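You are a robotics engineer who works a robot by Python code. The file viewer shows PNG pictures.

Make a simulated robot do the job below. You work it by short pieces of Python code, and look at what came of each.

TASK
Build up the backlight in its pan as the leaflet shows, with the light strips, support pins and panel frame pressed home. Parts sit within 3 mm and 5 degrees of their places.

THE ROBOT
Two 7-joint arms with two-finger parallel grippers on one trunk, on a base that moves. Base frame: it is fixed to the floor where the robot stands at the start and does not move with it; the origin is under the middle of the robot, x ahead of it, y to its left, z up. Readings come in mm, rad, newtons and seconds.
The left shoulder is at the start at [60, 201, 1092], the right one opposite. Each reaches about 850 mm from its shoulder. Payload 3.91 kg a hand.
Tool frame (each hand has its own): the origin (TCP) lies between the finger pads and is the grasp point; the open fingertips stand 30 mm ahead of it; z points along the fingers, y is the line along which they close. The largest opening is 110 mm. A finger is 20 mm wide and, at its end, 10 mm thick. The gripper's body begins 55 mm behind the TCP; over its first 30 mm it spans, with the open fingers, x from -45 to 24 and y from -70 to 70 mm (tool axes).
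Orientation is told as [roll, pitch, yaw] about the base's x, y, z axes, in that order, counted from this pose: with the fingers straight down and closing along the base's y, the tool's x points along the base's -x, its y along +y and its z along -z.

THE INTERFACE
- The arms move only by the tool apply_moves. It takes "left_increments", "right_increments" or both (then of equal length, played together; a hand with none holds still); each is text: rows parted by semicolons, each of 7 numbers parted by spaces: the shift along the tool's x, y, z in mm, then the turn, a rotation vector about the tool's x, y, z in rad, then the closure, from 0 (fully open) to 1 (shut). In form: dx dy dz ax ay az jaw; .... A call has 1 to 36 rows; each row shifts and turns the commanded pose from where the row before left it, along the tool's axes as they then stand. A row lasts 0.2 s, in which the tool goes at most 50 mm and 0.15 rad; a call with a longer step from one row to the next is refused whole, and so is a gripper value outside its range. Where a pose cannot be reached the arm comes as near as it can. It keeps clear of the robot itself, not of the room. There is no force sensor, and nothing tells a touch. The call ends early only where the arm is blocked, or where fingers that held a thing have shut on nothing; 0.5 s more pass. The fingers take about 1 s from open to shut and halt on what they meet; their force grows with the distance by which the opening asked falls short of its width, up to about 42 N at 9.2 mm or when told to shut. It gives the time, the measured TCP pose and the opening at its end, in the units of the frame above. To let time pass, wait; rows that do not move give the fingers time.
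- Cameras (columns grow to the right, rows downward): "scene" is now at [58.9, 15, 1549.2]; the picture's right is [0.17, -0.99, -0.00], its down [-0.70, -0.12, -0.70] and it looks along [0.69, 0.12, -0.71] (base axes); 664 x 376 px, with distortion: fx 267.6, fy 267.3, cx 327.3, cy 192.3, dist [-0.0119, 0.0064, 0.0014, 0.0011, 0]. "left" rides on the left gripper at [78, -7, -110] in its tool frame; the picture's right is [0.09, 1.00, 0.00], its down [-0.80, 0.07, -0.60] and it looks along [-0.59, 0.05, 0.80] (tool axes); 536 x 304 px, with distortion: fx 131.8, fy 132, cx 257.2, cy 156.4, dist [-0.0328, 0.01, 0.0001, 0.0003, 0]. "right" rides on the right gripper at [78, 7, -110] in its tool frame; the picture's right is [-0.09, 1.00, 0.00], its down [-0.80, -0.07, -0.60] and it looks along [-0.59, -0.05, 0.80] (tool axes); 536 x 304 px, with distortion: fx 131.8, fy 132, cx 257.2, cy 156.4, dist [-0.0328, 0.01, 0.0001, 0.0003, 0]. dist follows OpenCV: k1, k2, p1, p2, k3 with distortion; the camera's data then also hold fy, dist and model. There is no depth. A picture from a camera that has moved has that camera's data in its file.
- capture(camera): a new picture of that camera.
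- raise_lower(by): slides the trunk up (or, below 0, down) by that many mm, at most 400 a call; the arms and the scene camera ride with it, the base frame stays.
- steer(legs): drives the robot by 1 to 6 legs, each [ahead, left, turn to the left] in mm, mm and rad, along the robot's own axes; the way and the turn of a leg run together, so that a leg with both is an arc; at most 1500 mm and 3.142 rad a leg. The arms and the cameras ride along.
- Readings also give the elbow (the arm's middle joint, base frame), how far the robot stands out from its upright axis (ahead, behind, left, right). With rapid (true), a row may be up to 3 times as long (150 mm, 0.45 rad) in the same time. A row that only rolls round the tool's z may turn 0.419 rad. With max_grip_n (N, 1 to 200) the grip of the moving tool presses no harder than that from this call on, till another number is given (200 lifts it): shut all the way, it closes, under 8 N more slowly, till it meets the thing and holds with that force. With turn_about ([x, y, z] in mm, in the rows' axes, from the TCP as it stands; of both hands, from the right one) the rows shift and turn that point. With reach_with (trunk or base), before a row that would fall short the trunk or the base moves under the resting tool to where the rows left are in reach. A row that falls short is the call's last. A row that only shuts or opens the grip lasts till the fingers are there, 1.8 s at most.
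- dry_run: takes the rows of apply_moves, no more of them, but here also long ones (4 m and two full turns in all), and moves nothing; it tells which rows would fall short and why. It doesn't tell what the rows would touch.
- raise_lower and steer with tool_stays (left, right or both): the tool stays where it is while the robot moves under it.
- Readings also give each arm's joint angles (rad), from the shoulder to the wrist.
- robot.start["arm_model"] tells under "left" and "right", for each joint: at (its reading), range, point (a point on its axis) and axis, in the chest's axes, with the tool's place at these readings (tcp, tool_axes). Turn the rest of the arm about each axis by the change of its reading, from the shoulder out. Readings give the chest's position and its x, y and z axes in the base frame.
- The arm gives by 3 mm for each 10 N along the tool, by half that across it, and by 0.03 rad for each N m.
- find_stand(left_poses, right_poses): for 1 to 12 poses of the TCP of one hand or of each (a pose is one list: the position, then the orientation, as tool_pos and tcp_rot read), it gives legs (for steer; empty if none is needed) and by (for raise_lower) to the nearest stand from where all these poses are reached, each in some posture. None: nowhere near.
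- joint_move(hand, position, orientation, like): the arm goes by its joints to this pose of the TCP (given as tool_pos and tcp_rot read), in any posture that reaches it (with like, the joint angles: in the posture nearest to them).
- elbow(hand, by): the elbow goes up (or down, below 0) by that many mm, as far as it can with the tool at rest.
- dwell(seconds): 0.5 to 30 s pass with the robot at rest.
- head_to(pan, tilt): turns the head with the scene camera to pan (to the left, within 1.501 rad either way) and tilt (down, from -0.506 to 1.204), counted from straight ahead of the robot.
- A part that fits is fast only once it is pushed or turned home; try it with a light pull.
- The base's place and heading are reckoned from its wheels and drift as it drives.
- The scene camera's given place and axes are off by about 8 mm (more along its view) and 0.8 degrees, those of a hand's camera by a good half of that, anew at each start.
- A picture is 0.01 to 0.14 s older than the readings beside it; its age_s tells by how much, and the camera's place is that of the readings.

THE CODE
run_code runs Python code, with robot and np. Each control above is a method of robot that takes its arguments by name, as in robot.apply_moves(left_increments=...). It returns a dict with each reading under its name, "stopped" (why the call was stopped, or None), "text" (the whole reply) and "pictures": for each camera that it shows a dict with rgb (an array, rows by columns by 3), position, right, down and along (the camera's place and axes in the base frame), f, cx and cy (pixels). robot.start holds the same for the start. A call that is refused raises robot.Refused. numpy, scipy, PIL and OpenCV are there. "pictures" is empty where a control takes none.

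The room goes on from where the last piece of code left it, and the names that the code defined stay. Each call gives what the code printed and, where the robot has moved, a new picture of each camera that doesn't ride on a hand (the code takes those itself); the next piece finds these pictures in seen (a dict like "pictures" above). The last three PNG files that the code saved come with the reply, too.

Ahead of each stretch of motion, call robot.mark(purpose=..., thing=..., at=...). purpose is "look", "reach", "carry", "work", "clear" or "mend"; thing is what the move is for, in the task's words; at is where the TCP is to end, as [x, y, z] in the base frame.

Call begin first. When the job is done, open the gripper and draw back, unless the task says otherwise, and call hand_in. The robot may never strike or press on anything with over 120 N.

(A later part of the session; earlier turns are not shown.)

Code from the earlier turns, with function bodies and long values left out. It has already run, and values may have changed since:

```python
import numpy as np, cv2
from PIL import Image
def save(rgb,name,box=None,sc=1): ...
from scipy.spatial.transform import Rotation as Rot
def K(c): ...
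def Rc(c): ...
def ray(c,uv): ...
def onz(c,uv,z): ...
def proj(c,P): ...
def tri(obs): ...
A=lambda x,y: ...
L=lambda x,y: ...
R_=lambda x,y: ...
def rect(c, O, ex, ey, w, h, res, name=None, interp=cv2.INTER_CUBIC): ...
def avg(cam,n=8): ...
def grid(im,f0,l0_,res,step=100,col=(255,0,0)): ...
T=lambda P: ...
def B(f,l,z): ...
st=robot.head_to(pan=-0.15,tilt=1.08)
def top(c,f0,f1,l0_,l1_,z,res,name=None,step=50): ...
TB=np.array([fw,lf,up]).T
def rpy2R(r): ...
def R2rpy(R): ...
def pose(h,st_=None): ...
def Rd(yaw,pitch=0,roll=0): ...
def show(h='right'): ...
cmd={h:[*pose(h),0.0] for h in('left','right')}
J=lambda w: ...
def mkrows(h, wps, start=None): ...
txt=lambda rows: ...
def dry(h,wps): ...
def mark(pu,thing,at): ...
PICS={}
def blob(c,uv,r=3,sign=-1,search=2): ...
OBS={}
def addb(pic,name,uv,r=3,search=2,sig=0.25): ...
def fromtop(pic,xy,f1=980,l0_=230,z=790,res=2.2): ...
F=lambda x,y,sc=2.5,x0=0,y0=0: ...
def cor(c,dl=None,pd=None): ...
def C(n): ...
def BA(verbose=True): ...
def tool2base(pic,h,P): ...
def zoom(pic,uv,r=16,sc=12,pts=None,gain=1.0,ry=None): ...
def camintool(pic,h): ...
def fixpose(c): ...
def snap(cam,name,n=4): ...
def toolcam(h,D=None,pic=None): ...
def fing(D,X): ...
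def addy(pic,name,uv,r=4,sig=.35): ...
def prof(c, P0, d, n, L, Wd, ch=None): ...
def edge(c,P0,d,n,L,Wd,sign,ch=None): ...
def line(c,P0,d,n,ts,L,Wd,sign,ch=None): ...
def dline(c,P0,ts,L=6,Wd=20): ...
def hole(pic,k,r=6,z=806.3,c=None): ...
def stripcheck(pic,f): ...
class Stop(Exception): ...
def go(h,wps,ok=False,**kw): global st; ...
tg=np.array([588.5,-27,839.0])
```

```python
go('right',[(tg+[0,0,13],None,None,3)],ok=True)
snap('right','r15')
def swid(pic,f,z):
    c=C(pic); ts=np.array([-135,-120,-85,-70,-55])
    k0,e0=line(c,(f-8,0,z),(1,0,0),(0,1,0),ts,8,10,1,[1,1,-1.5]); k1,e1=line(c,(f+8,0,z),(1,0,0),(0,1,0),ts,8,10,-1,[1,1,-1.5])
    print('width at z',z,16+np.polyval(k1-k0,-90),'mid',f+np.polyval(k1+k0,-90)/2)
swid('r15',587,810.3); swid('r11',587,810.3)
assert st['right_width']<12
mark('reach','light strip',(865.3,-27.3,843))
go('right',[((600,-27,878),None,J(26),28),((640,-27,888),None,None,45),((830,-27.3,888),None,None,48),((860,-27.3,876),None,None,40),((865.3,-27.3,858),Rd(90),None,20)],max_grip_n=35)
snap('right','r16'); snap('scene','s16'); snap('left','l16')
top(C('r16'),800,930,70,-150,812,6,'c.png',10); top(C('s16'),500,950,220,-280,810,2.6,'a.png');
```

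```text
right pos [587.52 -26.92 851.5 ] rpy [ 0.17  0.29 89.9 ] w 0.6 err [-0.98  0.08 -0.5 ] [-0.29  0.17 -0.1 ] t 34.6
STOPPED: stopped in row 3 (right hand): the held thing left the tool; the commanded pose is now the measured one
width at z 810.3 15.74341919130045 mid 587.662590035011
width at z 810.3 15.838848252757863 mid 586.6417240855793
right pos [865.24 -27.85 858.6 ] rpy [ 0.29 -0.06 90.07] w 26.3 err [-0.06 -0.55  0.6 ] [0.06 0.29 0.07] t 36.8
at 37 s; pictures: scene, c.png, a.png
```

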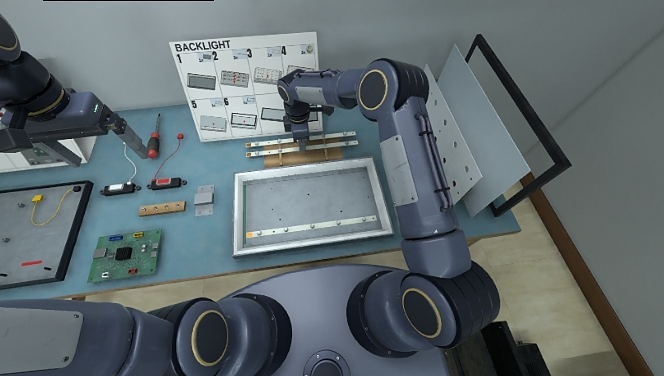

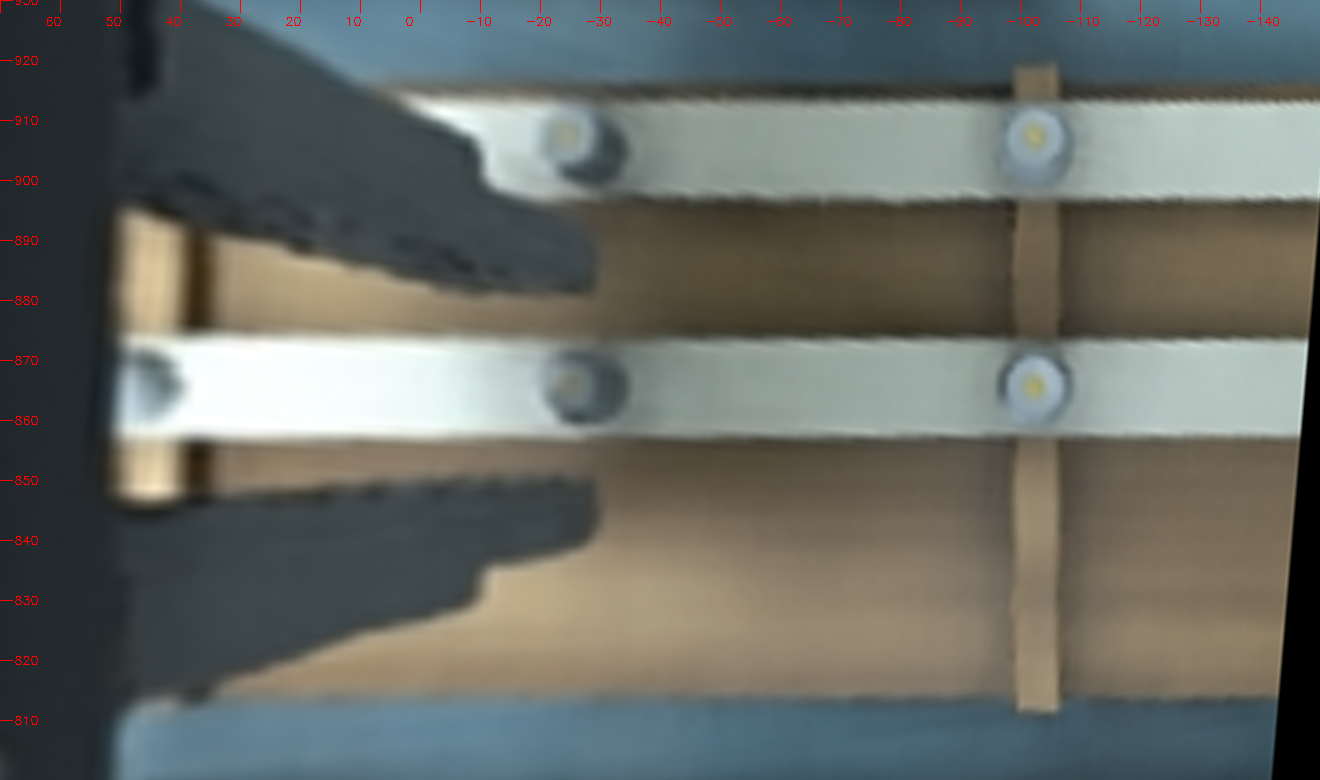

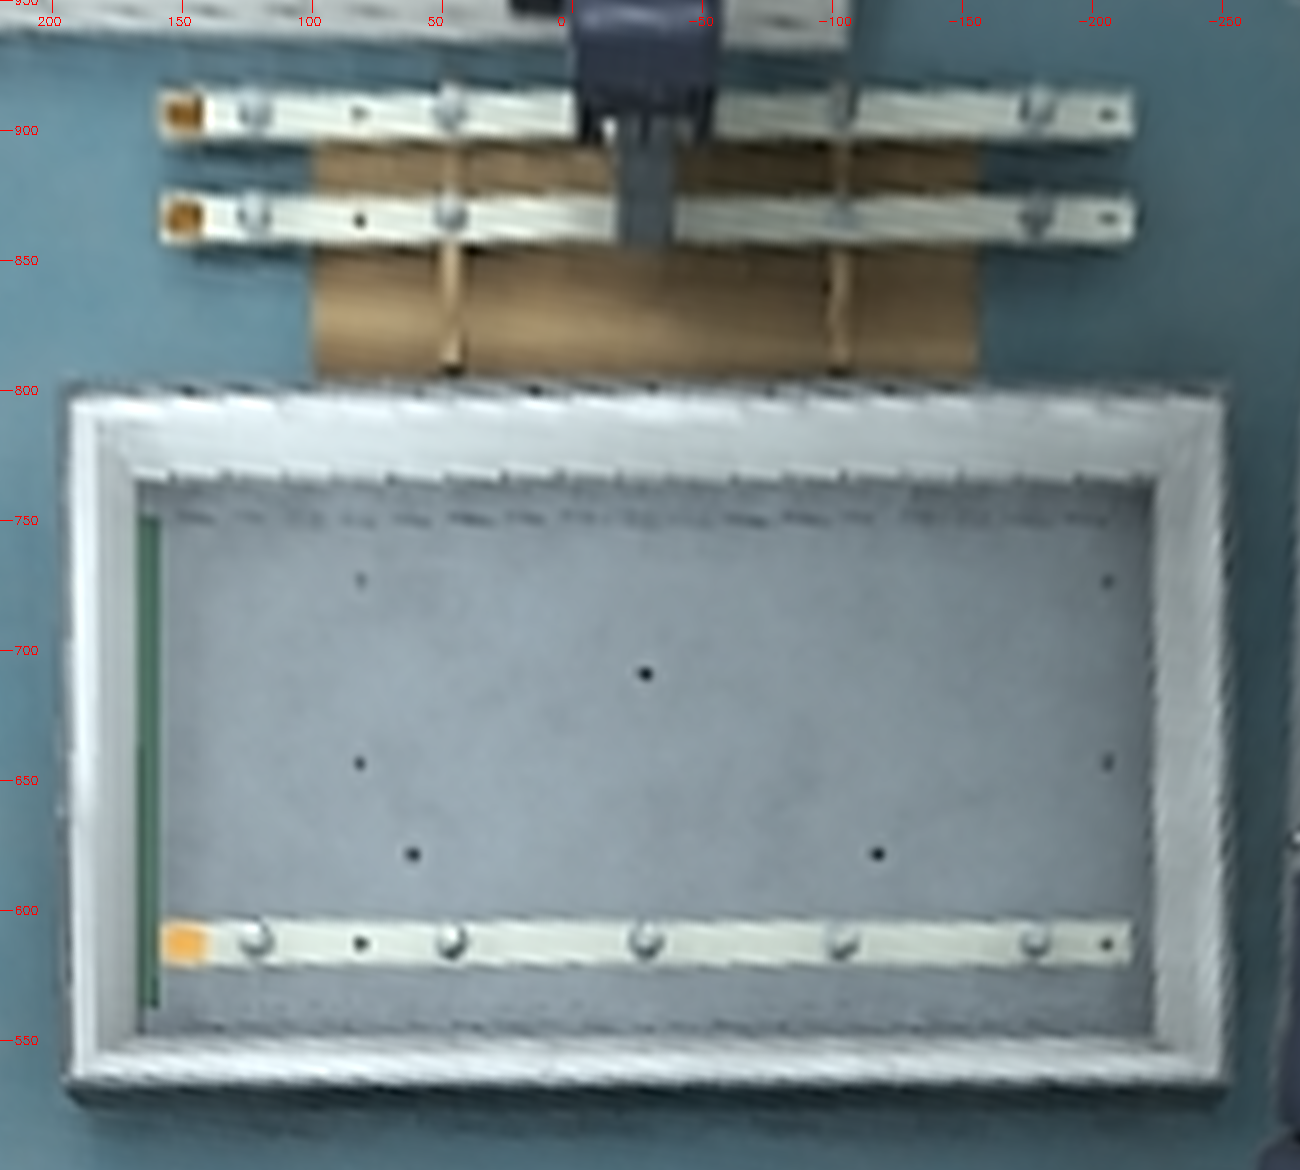

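```python
def pickstrip(f,ll,fd):
    g=np.array([f,ll,844.2])
    mark('reach','light strip',g)
    go('right',[(g+[0,0,4],None,None,12),(g,None,None,5),(g,None,1.0,5)],max_grip_n=35)
    assert 9<st['right_width']<16
    t=np.array([fd,-27.9,852.])
    mark('carry','light strip',t-[0,0,10])
    go('right',[(g+[0,0,10],None,None,11),((f-5,ll,878),None,None,30),((f-35,ll,890),None,None,40),((fd+40,t[1],890),Rd(90.1),None,42),((fd+10,t[1],881),None,None,40),((fd,t[1],864),None,None,25),(t,None,None,13)])
def heldcheck(pic,f):
    c=C(pic); p,R=pose('right',PICS[pic]['st']); z=p[2]-30-2.5
    ts=np.array([-135,-120,-85,-70,-55,-45])
    k0,e0=line(c,(f-8,0,z),(1,0,0),(0,1,0),ts,9,10,1,[1,1,-1.5]); k1,e1=line(c,(f+8,0,z),(1,0,0),(0,1,0),ts,9,10,-1,[1,1,-1.5])
    k2,e2=line(c,(f+8,0,z),(1,0,0),(0,1,0),np.r_[ts,15,25],9,10,-1,[1,1,-1.5])
    k=(k0+k1)/2; fs=f+np.polyval(k,-73)
    print('strip fw %.2f yaw %.2f (%.2f) width %.2f res %.2f %.2f %.2f'%(fs,90-np.degrees(k[0]),90-np.degrees(k2[0]),16+np.polyval(k1-k0,-90),e0,e1,e2))
    addy(pic,'tmp',proj(c,B(fs,p[1]-75,z+6.5))[0],4); d=TB.T@onz(c,OBS.pop((pic,'tmp'))[0],z+6.5)
    H=[hole(pic,k_,z=807)for k_ in('Hr','Hm')]
    for k_,h_ in zip(('Hr','Hm'),H): OBS[pic,k_]=(h_[0],.2)
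    Hr,Hm=H[0][1],H[1][1]; v=Hm-Hr
    print('Hr',Hr,'Hm',Hm,'dist %.2f ang %.2f'%(np.linalg.norm(v),np.degrees(np.arctan2(v[1],v[0]))-52.125+90),'strip-mid %.2f'%(fs-(Hr[0]+Hm[0])/2),'d-Hr %.2f'%(d[1]-Hr[1]))
heldcheck('r12',587)
pickstrip(865.5,-27.4,658.2)
snap('right','r17'); heldcheck('r17',658.2)
top(C('r17'),560,760,60,-150,808,5,'c.png',10);
```

```text
strip fw 586.37 yaw 89.93 (89.85) width 15.76 res 0.03 0.09 0.09
r12 tmp [0.04 0.28] 147.5
Hr [ 621.26 -117.13  807.  ] Hm [691.09 -27.7  807.  ] dist 113.47 ang 89.89 strip-mid -69.80 d-Hr 14.96
right pos [865.44 -27.15 845.8 ] rpy [-0.06  0.23 89.9 ] w 11.2 err [-0.06  0.25  1.6 ] [-0.23 -0.06 -0.1 ] t 38.8
right pos [658.4  -29.96 852.9 ] rpy [-0.06  0.23 89.9 ] w 11.2 err [ 0.2  -2.06  0.9 ] [-0.23 -0.06 -0.2 ] t 41.8
strip fw 658.21 yaw 89.85 (89.64) width 16.03 res 0.02 0.07 0.54
r17 tmp [0.29 1.39] 143.25
Hr [ 622.32 -118.07  807.  ] Hm [692.14 -28.94 807.  ] dist 113.22 ang 89.80 strip-mid 0.97 d-Hr 14.15
at 42 s; pictures: scene, c.png
```

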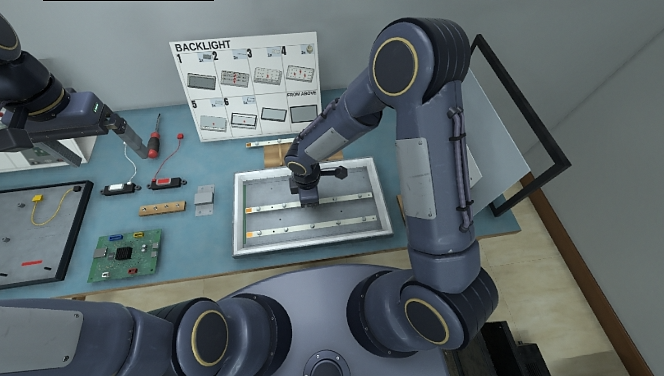

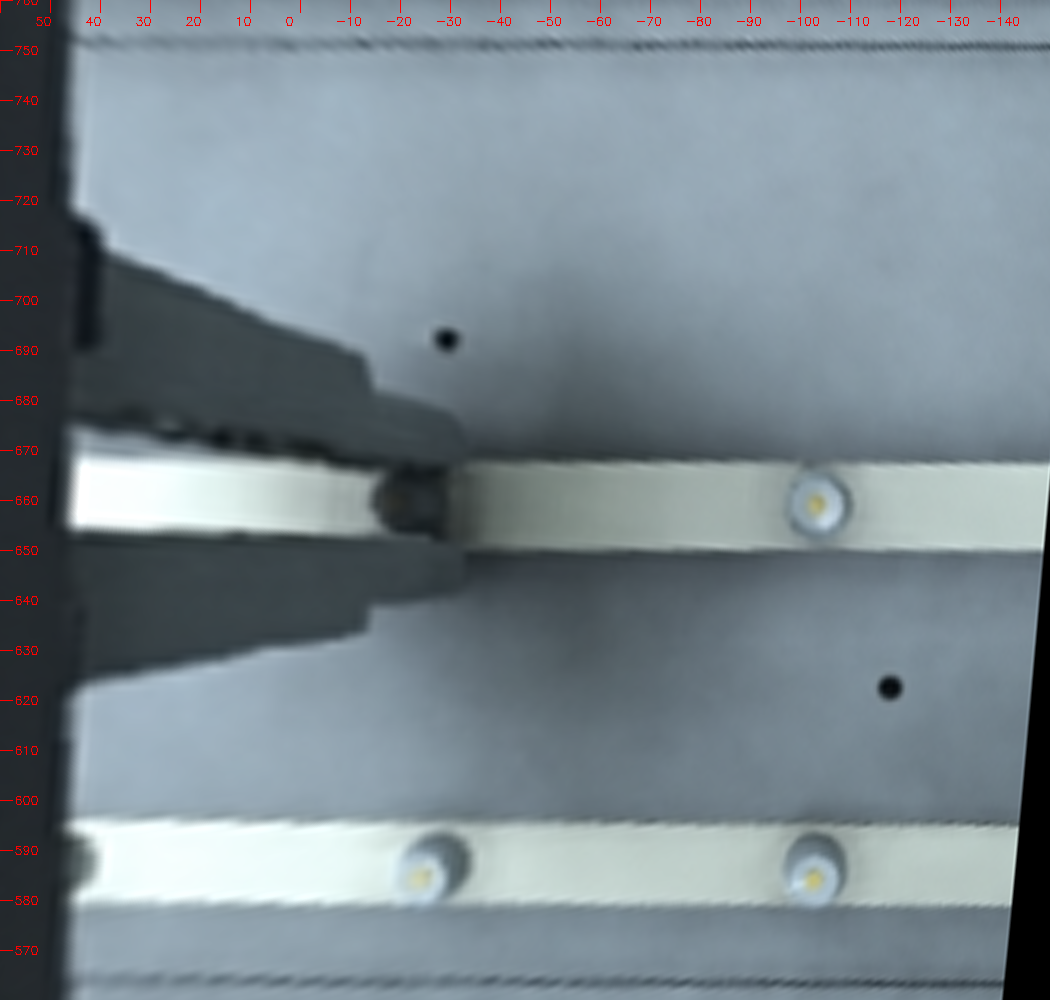

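```python
def seatstrip(f,ll,tag,yaw=90.1):
    t=np.array([f,ll,842.3])
    go('right',[(t+[0,0,4],Rd(yaw),None,6),(t+[0,0,1],None,None,3)])
    snap('right',tag+'a'); heldcheck(tag+'a',f)
    return t
t=seatstrip(657.3,-27.3,'r18')
```

```text
right pos [657.97 -27.08 845.5 ] rpy [-0.06  0.23 89.9 ] w 11.2 err [0.67 0.22 2.2 ] [-0.23 -0.06 -0.2 ] t 42.7
strip fw 657.75 yaw 89.85 (89.64) width 16.01 res 0.05 0.05 0.50
r18a tmp [0.27 1.4 ] 147.625
Hr [ 622.72 -116.07  807.  ] Hm [692.56 -26.97 807.  ] dist 113.21 ang 89.79 strip-mid 0.11 d-Hr 15.03
at 43 s; pictures: scene
```

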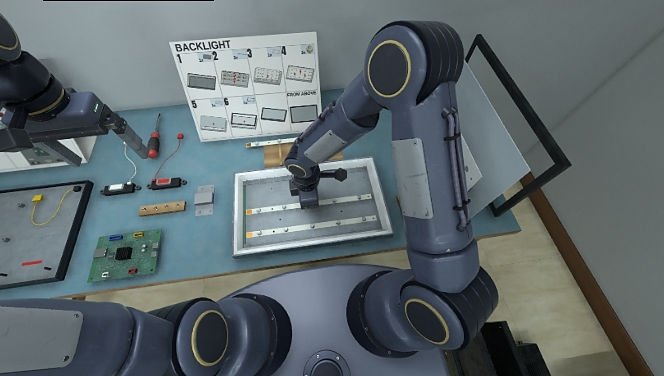

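```python
def pressstrip(t,tag):
    mark('work','light strip',t)
    go('right',[(t-[0,0,8.5],None,None,3.2)])
    snap('right',tag+'b'); heldcheck(tag+'b',t[0])
    go('right',[(t+[0,0,-1],None,None,4)])
    go('right',[(t+[0,0,-1],None,None,4),(t+[0,0,9],None,None,2.5)],ok=True,max_grip_n=2)
    snap('right',tag+'c'); swid(tag+'c',t[0],810.3)
pressstrip(t,'r18')
top(C('r18c'),560,760,60,-150,810,5,'c.png',10);
```

```text
right pos [657.79 -26.62 843.2 ] rpy [-0.11  0.23 89.84] w 11.1 err [0.49 0.68 9.4 ] [-0.23 -0.11 -0.26] t 43.6
strip fw 657.43 yaw 89.79 (89.52) width 15.93 res 0.04 0.07 0.76
r18b tmp [0.23 1.39] 149.5
Hr [ 622.21 -115.59  807.  ] Hm [692.44 -26.01 807.  ] dist 113.83 ang 89.78 strip-mid 0.11 d-Hr 15.01
right pos [657.93 -26.59 843.3 ] rpy [-0.11  0.23 89.84] w 11.2 err [0.63 0.71 2.  ] [-0.23 -0.11 -0.26] t 44.2
right pos [656.02 -27.75 852.3 ] rpy [ 0.    0.   89.95] w 12.2 err [-1.28 -0.45  1.  ] [ 0.    0.   -0.15] t 45.4
width at z 810.3 17.36263780697637 mid 656.0792815382868
at 45 s; pictures: scene, c.png
```

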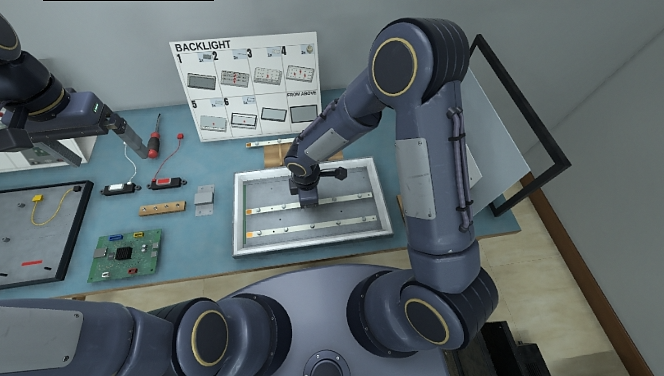

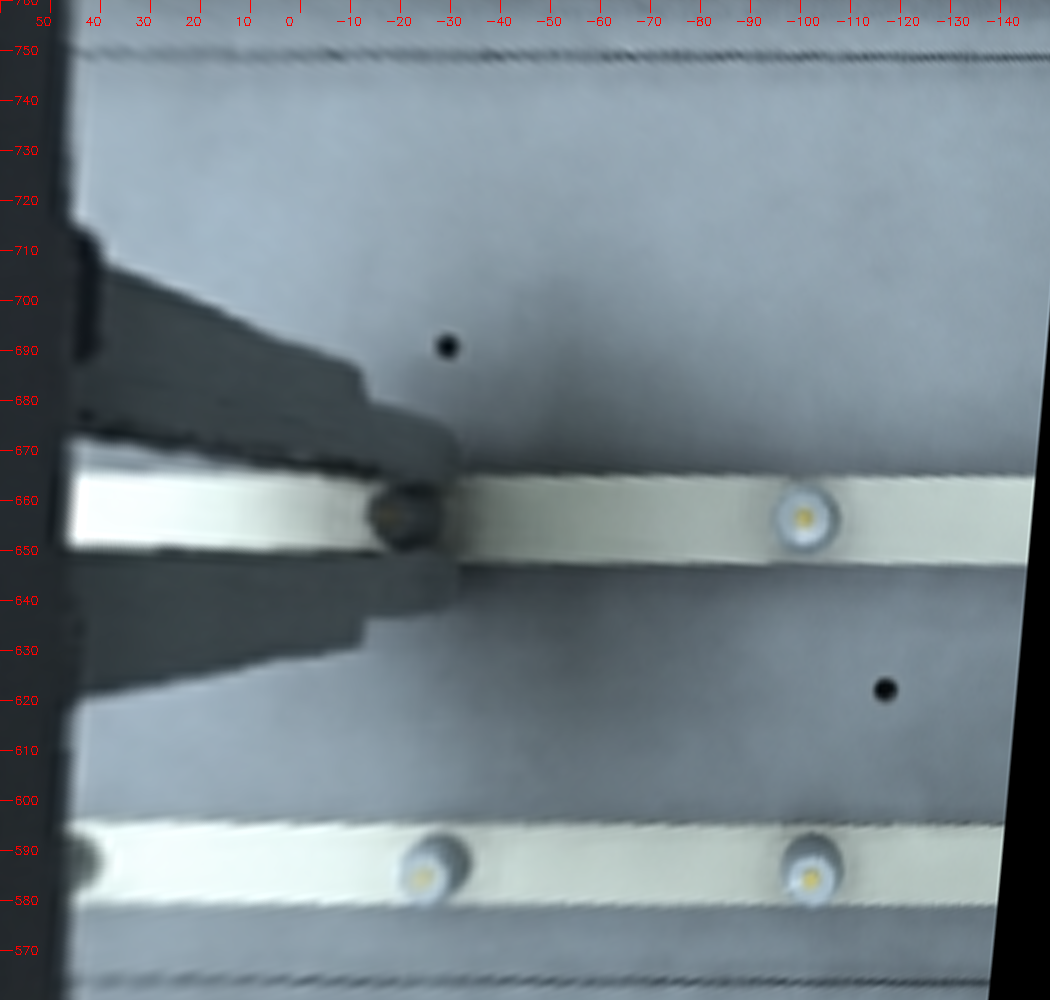

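```python
mark('work','light strip',t)
t=seatstrip(657.3,-27.5,'r19')
top(C('r19a'),560,760,60,-150,810,5,'c.png',10); snap('scene','s19'); top(C('s19'),500,800,220,-280,810,2.6,'a.png');
```

```text
right pos [656.4  -27.51 845.9 ] rpy [ 0.    0.   89.95] w 12.2 err [-0.9  -0.01  2.6 ] [ 0.    0.   -0.15] t 46.2
strip fw 655.91 yaw 89.75 (89.55) width 16.04 res 0.01 0.07 0.48
r19a tmp [0.22 1.57] 148.625
Hr [ 621.54 -116.54  807.  ] Hm [691.43 -27.11 807.  ] dist 113.49 ang 89.87 strip-mid -0.58 d-Hr 15.18
at 46 s; pictures: scene, c.png, a.png
```

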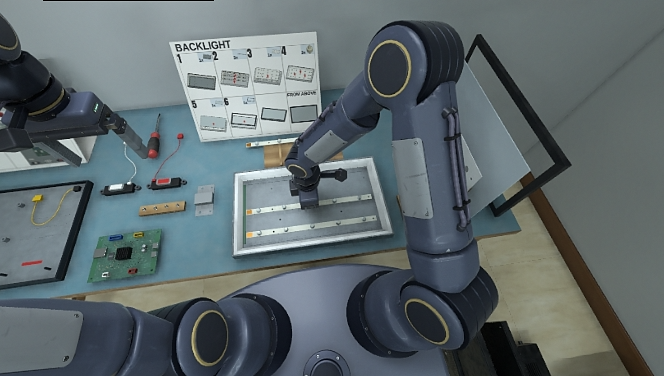

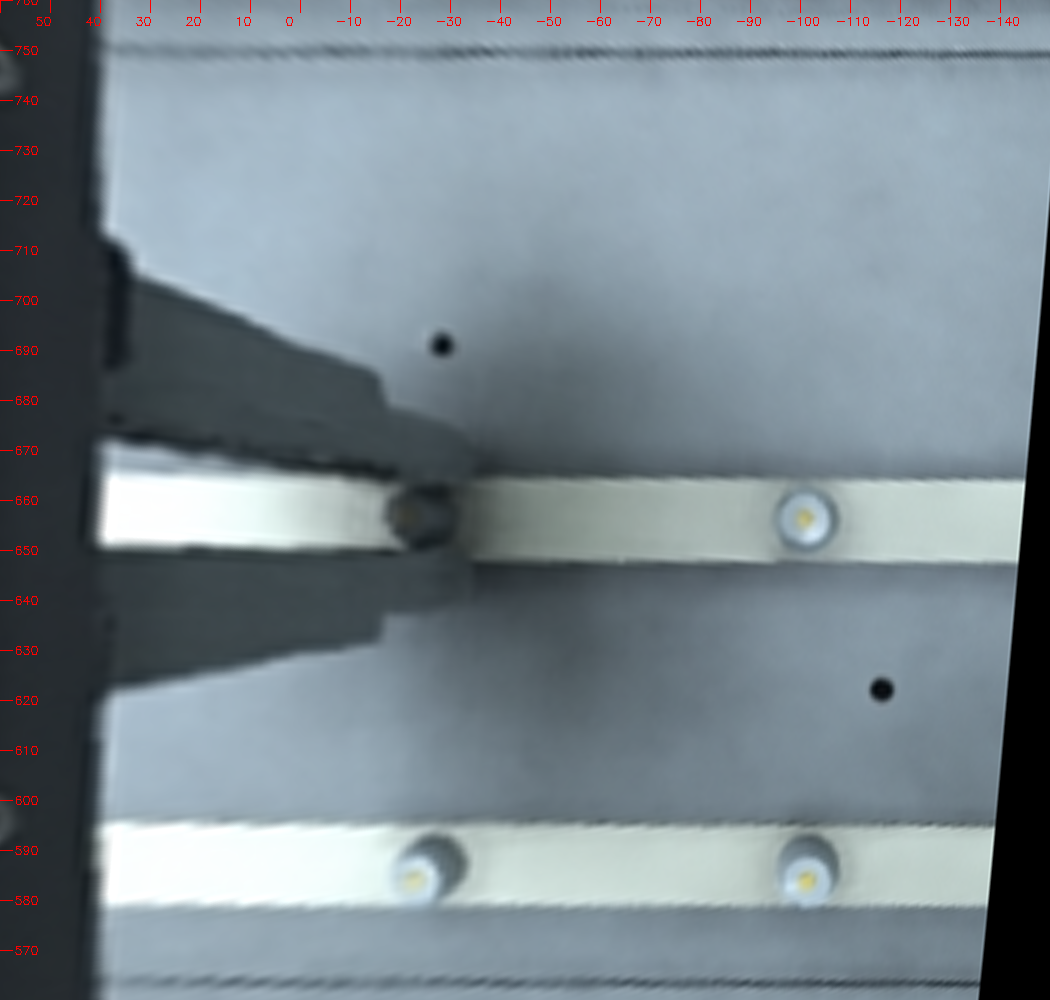

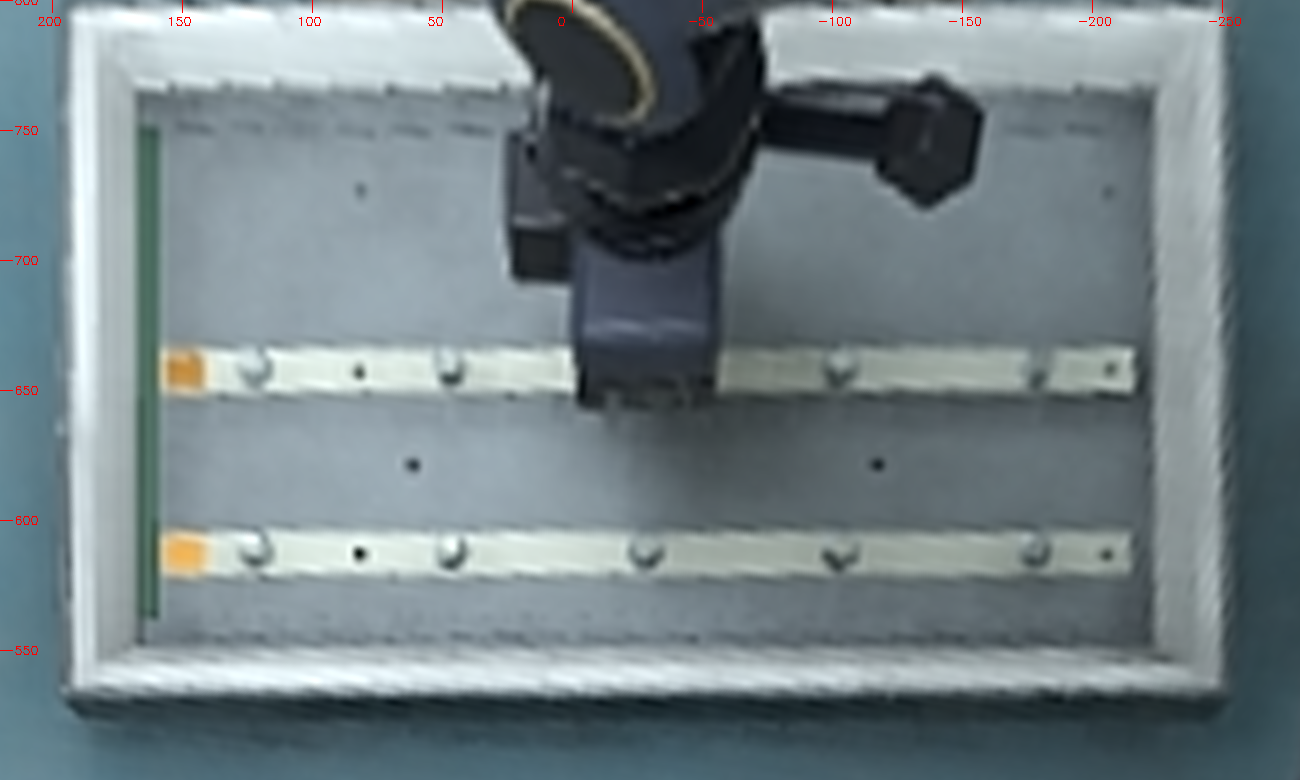

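```python
def pressstrip(t,tag,depth=11):
    mark('work','light strip',t)
    go('right',[(t+[0,0,1],None,None,3.2),(t-[0,0,depth],None,None,3.2)],max_grip_n=35)
    snap('right',tag+'b'); heldcheck(tag+'b',t[0])
    go('right',[(t+[0,0,-.5],None,None,2.7)],max_grip_n=2)
    if st['right_width']<12: go('right',[(t+[0,0,-.5],None,None,2.7)]*2,ok=True)
    snap('right',tag+'d'); heldcheck(tag+'d',t[0])
    go('right',[(t+[0,0,3],None,None,1.2),(t+[0,0,9],None,None,2.5)],ok=True)
    snap('right',tag+'c'); swid(tag+'c',t[0],810.3)
t[0]+=.5
pressstrip(t,'r19')
top(C('r19c'),560,760,60,-150,810,5,'c.png',10);
```

```text
right pos [657.36 -27.29 841.8 ] rpy [ 0.06  0.23 90.01] w 11.2 err [-0.44  0.21 10.5 ] [-0.23  0.06 -0.09] t 47.7
strip fw 657.08 yaw 89.86 (89.58) width 16.04 res 0.03 0.06 0.79
r19b tmp [0.19 1.22] 148.0
Hr [ 621.99 -116.47  807.  ] Hm [691.87 -27.09 807.  ] dist 113.45 ang 89.86 strip-mid 0.15 d-Hr 15.09
right pos [658.14 -28.49 840.7 ] rpy [ 0.4   0.   90.01] w 12.3 err [ 0.34 -0.99 -1.1 ] [-0.    0.4  -0.09] t 48.8
strip fw 657.64 yaw 89.88 (89.82) width 16.12 res 0.05 0.06 0.07
r19d tmp [0.18 1.1 ] 144.625
Hr [ 622.62 -117.72  807.  ] Hm [692.21 -28.54 807.  ] dist 113.12 ang 89.91 strip-mid 0.22 d-Hr 15.04
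right pos [659.2  -27.39 853.6 ] rpy [ 0.29 -0.17 89.9 ] w 12.3 err [1.4  0.11 2.3 ] [ 0.17  0.29 -0.2 ] t 50.3
width at z 810.3 17.2721233998344 mid 659.0659393097799
at 50 s; pictures: scene, c.png
```

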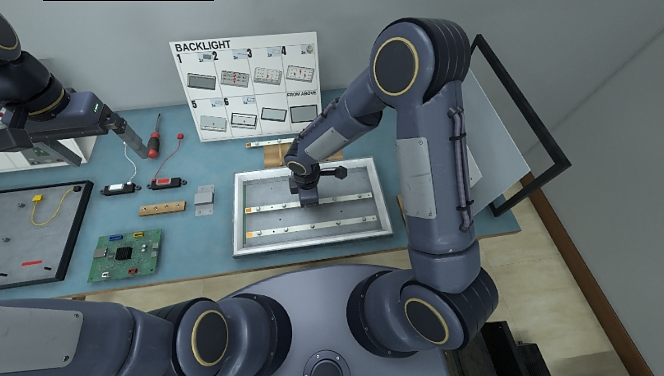

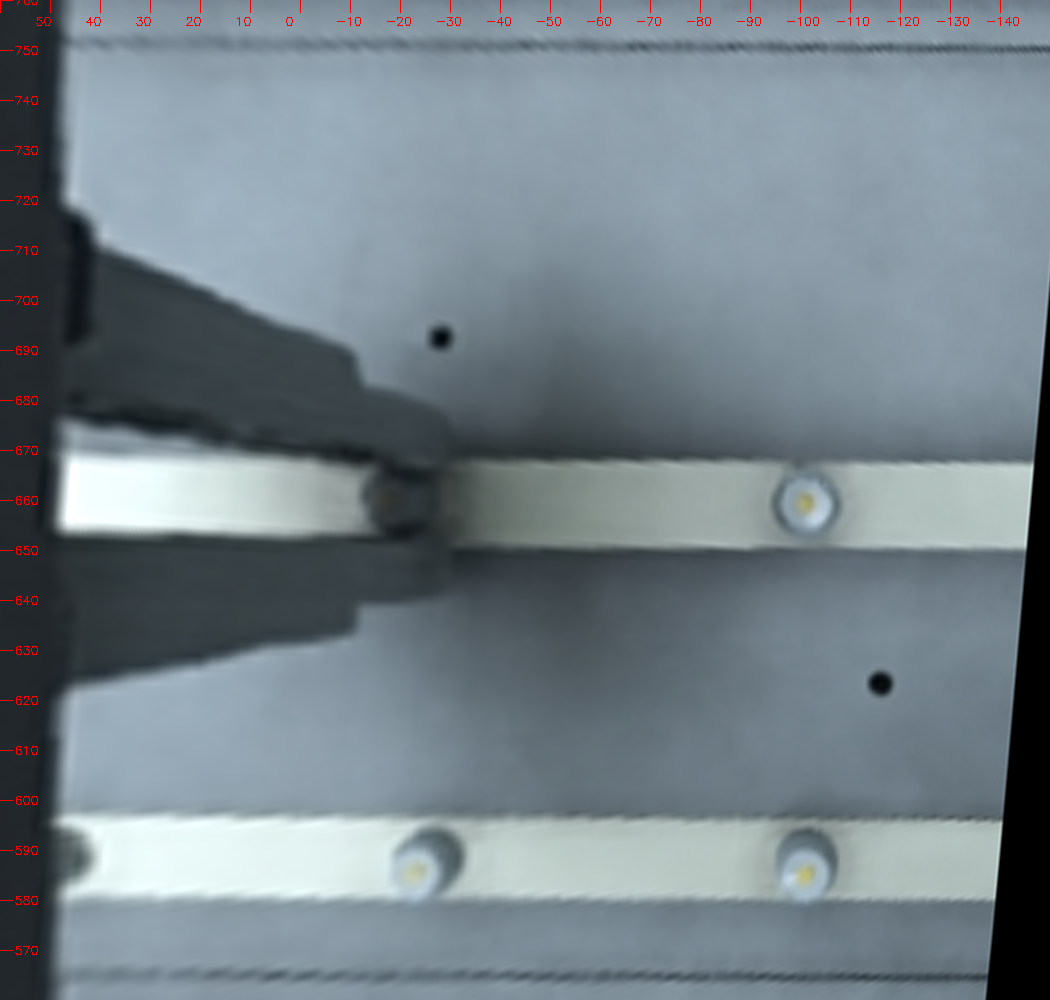

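```python
def heights(pic,f):
    c=C(pic); cz=c['position'][2]; p,R=pose('right',PICS[pic]['st']); z=p[2]-31
    ts=np.array([-135,-120,-85,-70,-55,-45])
    k0,e0=line(c,(f-8,0,z),(1,0,0),(0,1,0),ts,9,10,1,[1,1,-1.5]); k1,e1=line(c,(f+8,0,z),(1,0,0),(0,1,0),ts,9,10,-1,[1,1,-1.5])
    w=16+np.polyval(k1-k0,-90); Hr,Hm=[hole(pic,k_,z=807)[1] for k_ in('Hr','Hm')]
    h=(cz-807)*114/np.linalg.norm(Hm-Hr); hs=(cz-z)*15.85/w
    print('   tcp z true %.2f  (cmd %.2f, diff %.2f) strip top over floor %.2f'%(839+h-142.5,cmd['right'][0][2],839+h-142.5-cmd['right'][0][2],h-hs-2.2))
    return h-hs-2.2
heights('r19c',658.5)
mark('work','light strip',t)
t[0]=657.5
go('right',[(t+[0,0,4],None,None,6),(t+[0,0,1],None,None,3)]); snap('right','x'); heights('x',657.5); heldcheck('x',657.5)
go('right',[(t+[0,0,1],None,None,3),(t-[0,0,12],None,None,2.6)],max_grip_n=35); snap('right','x'); heights('x',657.5)
for z in(841.6,842.6):
    go('right',[((t[0],t[1],z),None,None,4)]); snap('right','x'); 
    if heights('x',657.5)>3.5: break
```

```text
tcp z true 854.26  (cmd 851.30, diff 2.96) strip top over floor 13.46
right pos [656.31 -28.4  844.8 ] rpy [ 0.29 -0.17 89.9 ] w 12.3 err [-1.19 -0.9   1.5 ] [ 0.17  0.29 -0.2 ] t 51.1
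   tcp z true 846.23  (cmd 843.30, diff 2.93) strip top over floor 5.03
strip fw 655.80 yaw 89.74 (89.66) width 15.98 res 0.03 0.07 0.07
x tmp [0.22 0.82] 149.625
Hr [ 620.74 -117.13  807.  ] Hm [690.8  -27.93 807.  ] dist 113.42 ang 89.73 strip-mid 0.03 d-Hr 14.34
right pos [657.96 -27.67 842.3 ] rpy [-0.23  0.06 90.07] w 10.8 err [ 0.46 -0.17 12.  ] [-0.06 -0.23 -0.03] t 52.5
   tcp z true 844.05  (cmd 830.30, diff 13.75) strip top over floor 2.29
right pos [658.01 -27.58 842.3 ] rpy [-0.11  0.06 90.07] w 10.8 err [ 0.51 -0.08  0.7 ] [-0.06 -0.11 -0.03] t 53.4
   tcp z true 844.12  (cmd 841.60, diff 2.52) strip top over floor 2.44
right pos [657.9  -27.75 844.5 ] rpy [-0.23  0.06 90.07] w 10.8 err [ 0.4  -0.25  1.9 ] [-0.06 -0.23 -0.03] t 54.0
   tcp z true 846.92  (cmd 842.60, diff 4.32) strip top over floor 5.49
at 54 s; pictures: scene
```

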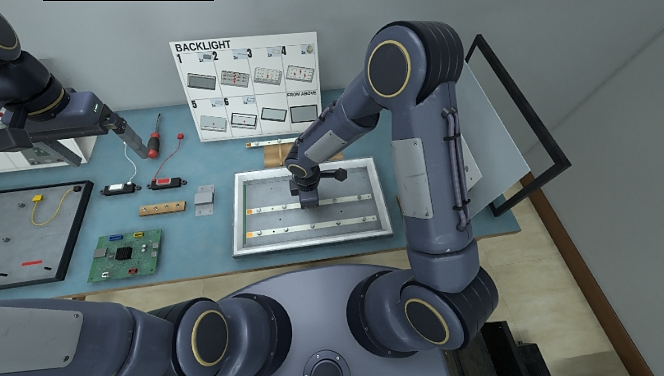

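```python
snap('right','x'); heights('x',657.5)
mark('work','light strip',t)
t=np.array([657.5,-27.1,842.3])
go('right',[(t+[0,0,12],None,None,6),(t+[0,0,4],None,None,8),(t+[0,0,1],None,None,3),(t-[0,0,11],None,None,3)]); snap('right','x'); heights('x',657.5); heldcheck('x',657.5)
def lightpull(t,zn,f):
    n=np.array([t[0],t[1],zn])
    go('right',[(n,None,None,4),(n,None,J(19),4)],ok=True)
    n=cmd['right'][0].copy()
    go('right',[(n,None,1.0,4)],max_grip_n=2); snap('right','x'); heights('x',f)
    go('right',[(n+[0,0,10],None,None,2)],ok=True); snap('right','x'); swid('x',f,810.3)
lightpull(t,840.3,657.5)
```

```text
tcp z true 846.93  (cmd 842.60, diff 4.33) strip top over floor 5.50
right pos [656.72 -27.01 842.6 ] rpy [-0.23  0.06 90.07] w 10.8 err [-0.78  0.09 11.3 ] [-0.06 -0.23 -0.03] t 55.8
   tcp z true 844.08  (cmd 831.30, diff 12.78) strip top over floor 2.36
strip fw 656.31 yaw 89.93 (89.62) width 15.95 res 0.02 0.06 0.92
x tmp [0.09 0.75] 138.75
Hr [ 621.31 -116.55  807.  ] Hm [691.11 -26.97 807.  ] dist 113.57 ang 89.95 strip-mid 0.09 d-Hr 15.10
right pos [657.01 -26.36 843.  ] rpy [-0.11  0.17 90.07] w 18.9 err [-0.49  0.74  2.7 ] [-0.17 -0.11 -0.03] t 57.1
right pos [656.96 -26.81 843.5 ] rpy [ 0.    0.11 90.01] w 12.6 err [-0.54  0.29  3.2 ] [-0.11 -0.   -0.09] t 57.9
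   tcp z true 844.28  (cmd 840.30, diff 3.98) strip top over floor 2.46
right pos [657.02 -28.02 852.  ] rpy [ 0.    0.06 90.07] w 0.0 err [-0.48 -0.92  1.7 ] [-0.06 -0.   -0.03] t 59.7
STOPPED: stopped in row 5 (right hand): the held thing left the tool; the commanded pose is now the measured one
width at z 810.3 16.00419555105139 mid 656.9386947343709
at 60 s; pictures: scene
```

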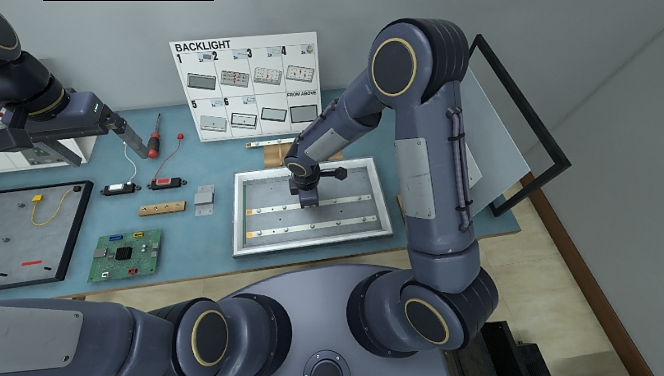

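```python
cmd['right'][0][1]=-27.3
mark('reach','light strip',(905.2,-27.4,844))
go('right',[((670,-27,878),None,J(26),30),((710,-27,888),None,None,45),((870,-27.3,888),None,None,48),((900,-27.4,876),None,None,40),((905.2,-27.4,858),Rd(90),None,20)],max_grip_n=35)
snap('right','r20'); swid('r20',905,813.2); swid('r16',865.5,813.2)
top(C('r20'),840,970,70,-150,813,6,'c.png',10);
```

```text
right pos [903.95 -29.07 858.1 ] rpy [ 0.23  0.17 90.13] w 26.2 err [-1.25 -1.67  0.1 ] [-0.17  0.23  0.13] t 61.9
width at z 813.2 15.990405157879522 mid 903.9149153745439
width at z 813.2 15.758506354035068 mid 865.38117876704
at 62 s; pictures: scene, c.png
```

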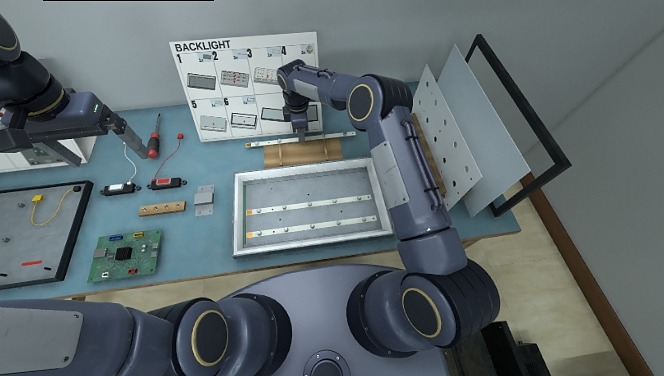

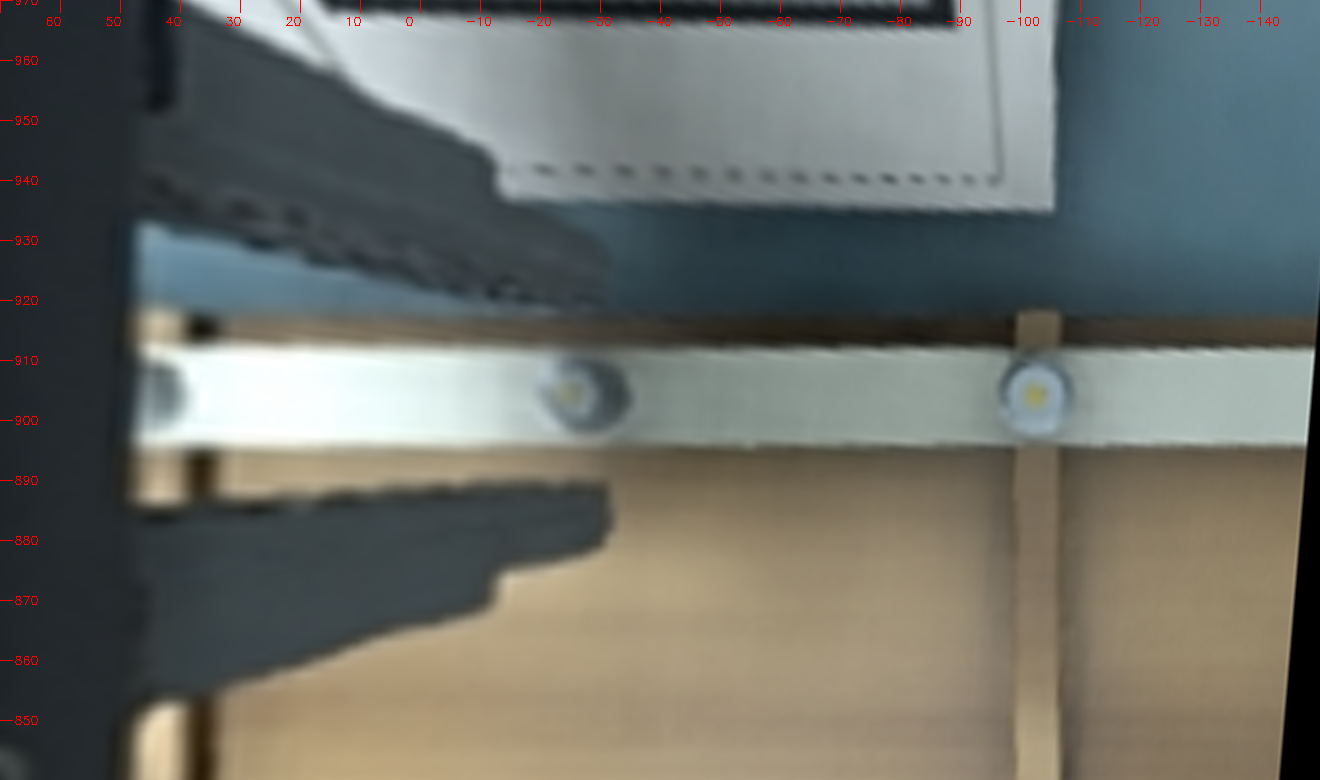

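```python
cmd['right'][0]+=np.array([0,-1.2,-2.0])
pickstrip(905.2,-27.2,727.8)
snap('right','r21'); heldcheck('r21',727.5); heights('r21',727.5)
top(C('r21'),570,770,60,-150,810,5,'c.png',10);
```

```text
right pos [905.03 -27.15 846.5 ] rpy [ 0.17 -0.06 90.13] w 11.6 err [-0.17  0.05  2.3 ] [0.06 0.17 0.13] t 63.4
right pos [726.52 -26.88 853.5 ] rpy [ 0.17  0.06 90.18] w 10.9 err [-1.28  1.02  1.5 ] [-0.06  0.17  0.08] t 65.7
strip fw 726.39 yaw 90.10 (89.90) width 16.04 res 0.08 0.05 0.45
r21 tmp [-0.18 -0.7 ] 144.75
Hr [ 621.02 -116.93  807.  ] Hm [691.55 -27.   807.  ] dist 114.29 ang 89.77 strip-mid 70.10 d-Hr 14.53
   tcp z true 854.07  (cmd 852.00, diff 2.07) strip top over floor 13.11
at 66 s; pictures: scene, c.png
```

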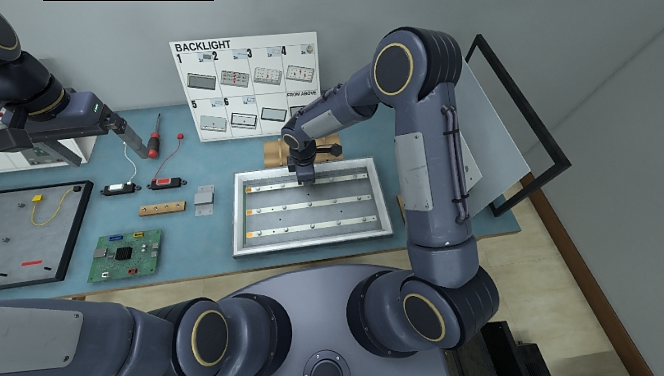

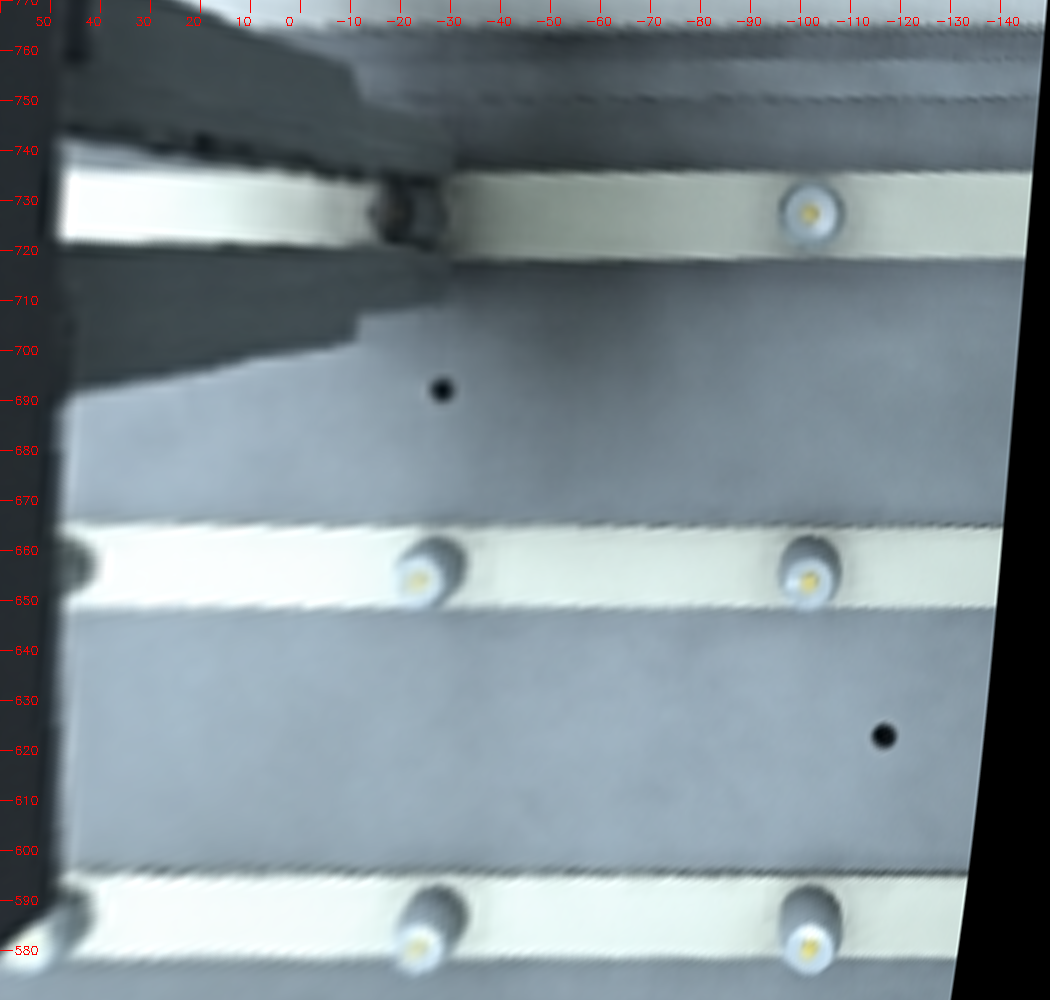

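```python
t=np.array([727.9,-27.4,842.8])
mark('work','light strip',t)
go('right',[(t+[0,0,4],Rd(89.85),None,6),(t+[0,0,1],None,None,3),(t-[0,0,10],None,None,3)]); snap('right','x'); heights('x',727.5); heldcheck('x',727.5)
lightpull(t,840.8,727.5)
snap('scene','s22'); top(C('s22'),500,800,220,-280,810,2.6,'a.png');top(C('x'),570,770,60,-150,810,5,'c.png',10); PICS['r22']=PICS['x']
```

```text
right pos [728.7 -26.6 843.4] rpy [ 0.17  0.06 90.13] w 11.0 err [ 0.8  0.8 10.6] [-0.06  0.17  0.28] t 67.0
   tcp z true 844.19  (cmd 832.80, diff 11.39) strip top over floor 1.91
strip fw 728.46 yaw 90.01 (89.79) width 15.89 res 0.04 0.05 0.56
x tmp [-0.14 -0.76] 145.0
Hr [ 623.17 -117.22  807.  ] Hm [693.61 -27.41 807.  ] dist 114.14 ang 89.77 strip-mid 70.07 d-Hr 15.05
right pos [729.1  -24.85 842.8 ] rpy [ 0.34  0.17 90.07] w 19.0 err [1.2  2.55 2.  ] [-0.17  0.34  0.22] t 68.1
right pos [727.07 -24.51 842.2 ] rpy [-0.06  0.17 90.01] w 12.7 err [-0.83  2.89  1.4 ] [-0.17 -0.06  0.16] t 68.9
   tcp z true 843.01  (cmd 840.80, diff 2.21) strip top over floor 1.80
right pos [729.25 -26.12 853.  ] rpy [-0.17  0.17 90.13] w 12.7 err [1.35 1.28 2.2 ] [-0.17 -0.17  0.28] t 70.2
width at z 810.3 17.046851434914647 mid 729.3951867300572
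at 70 s; pictures: scene, a.png, c.png
```

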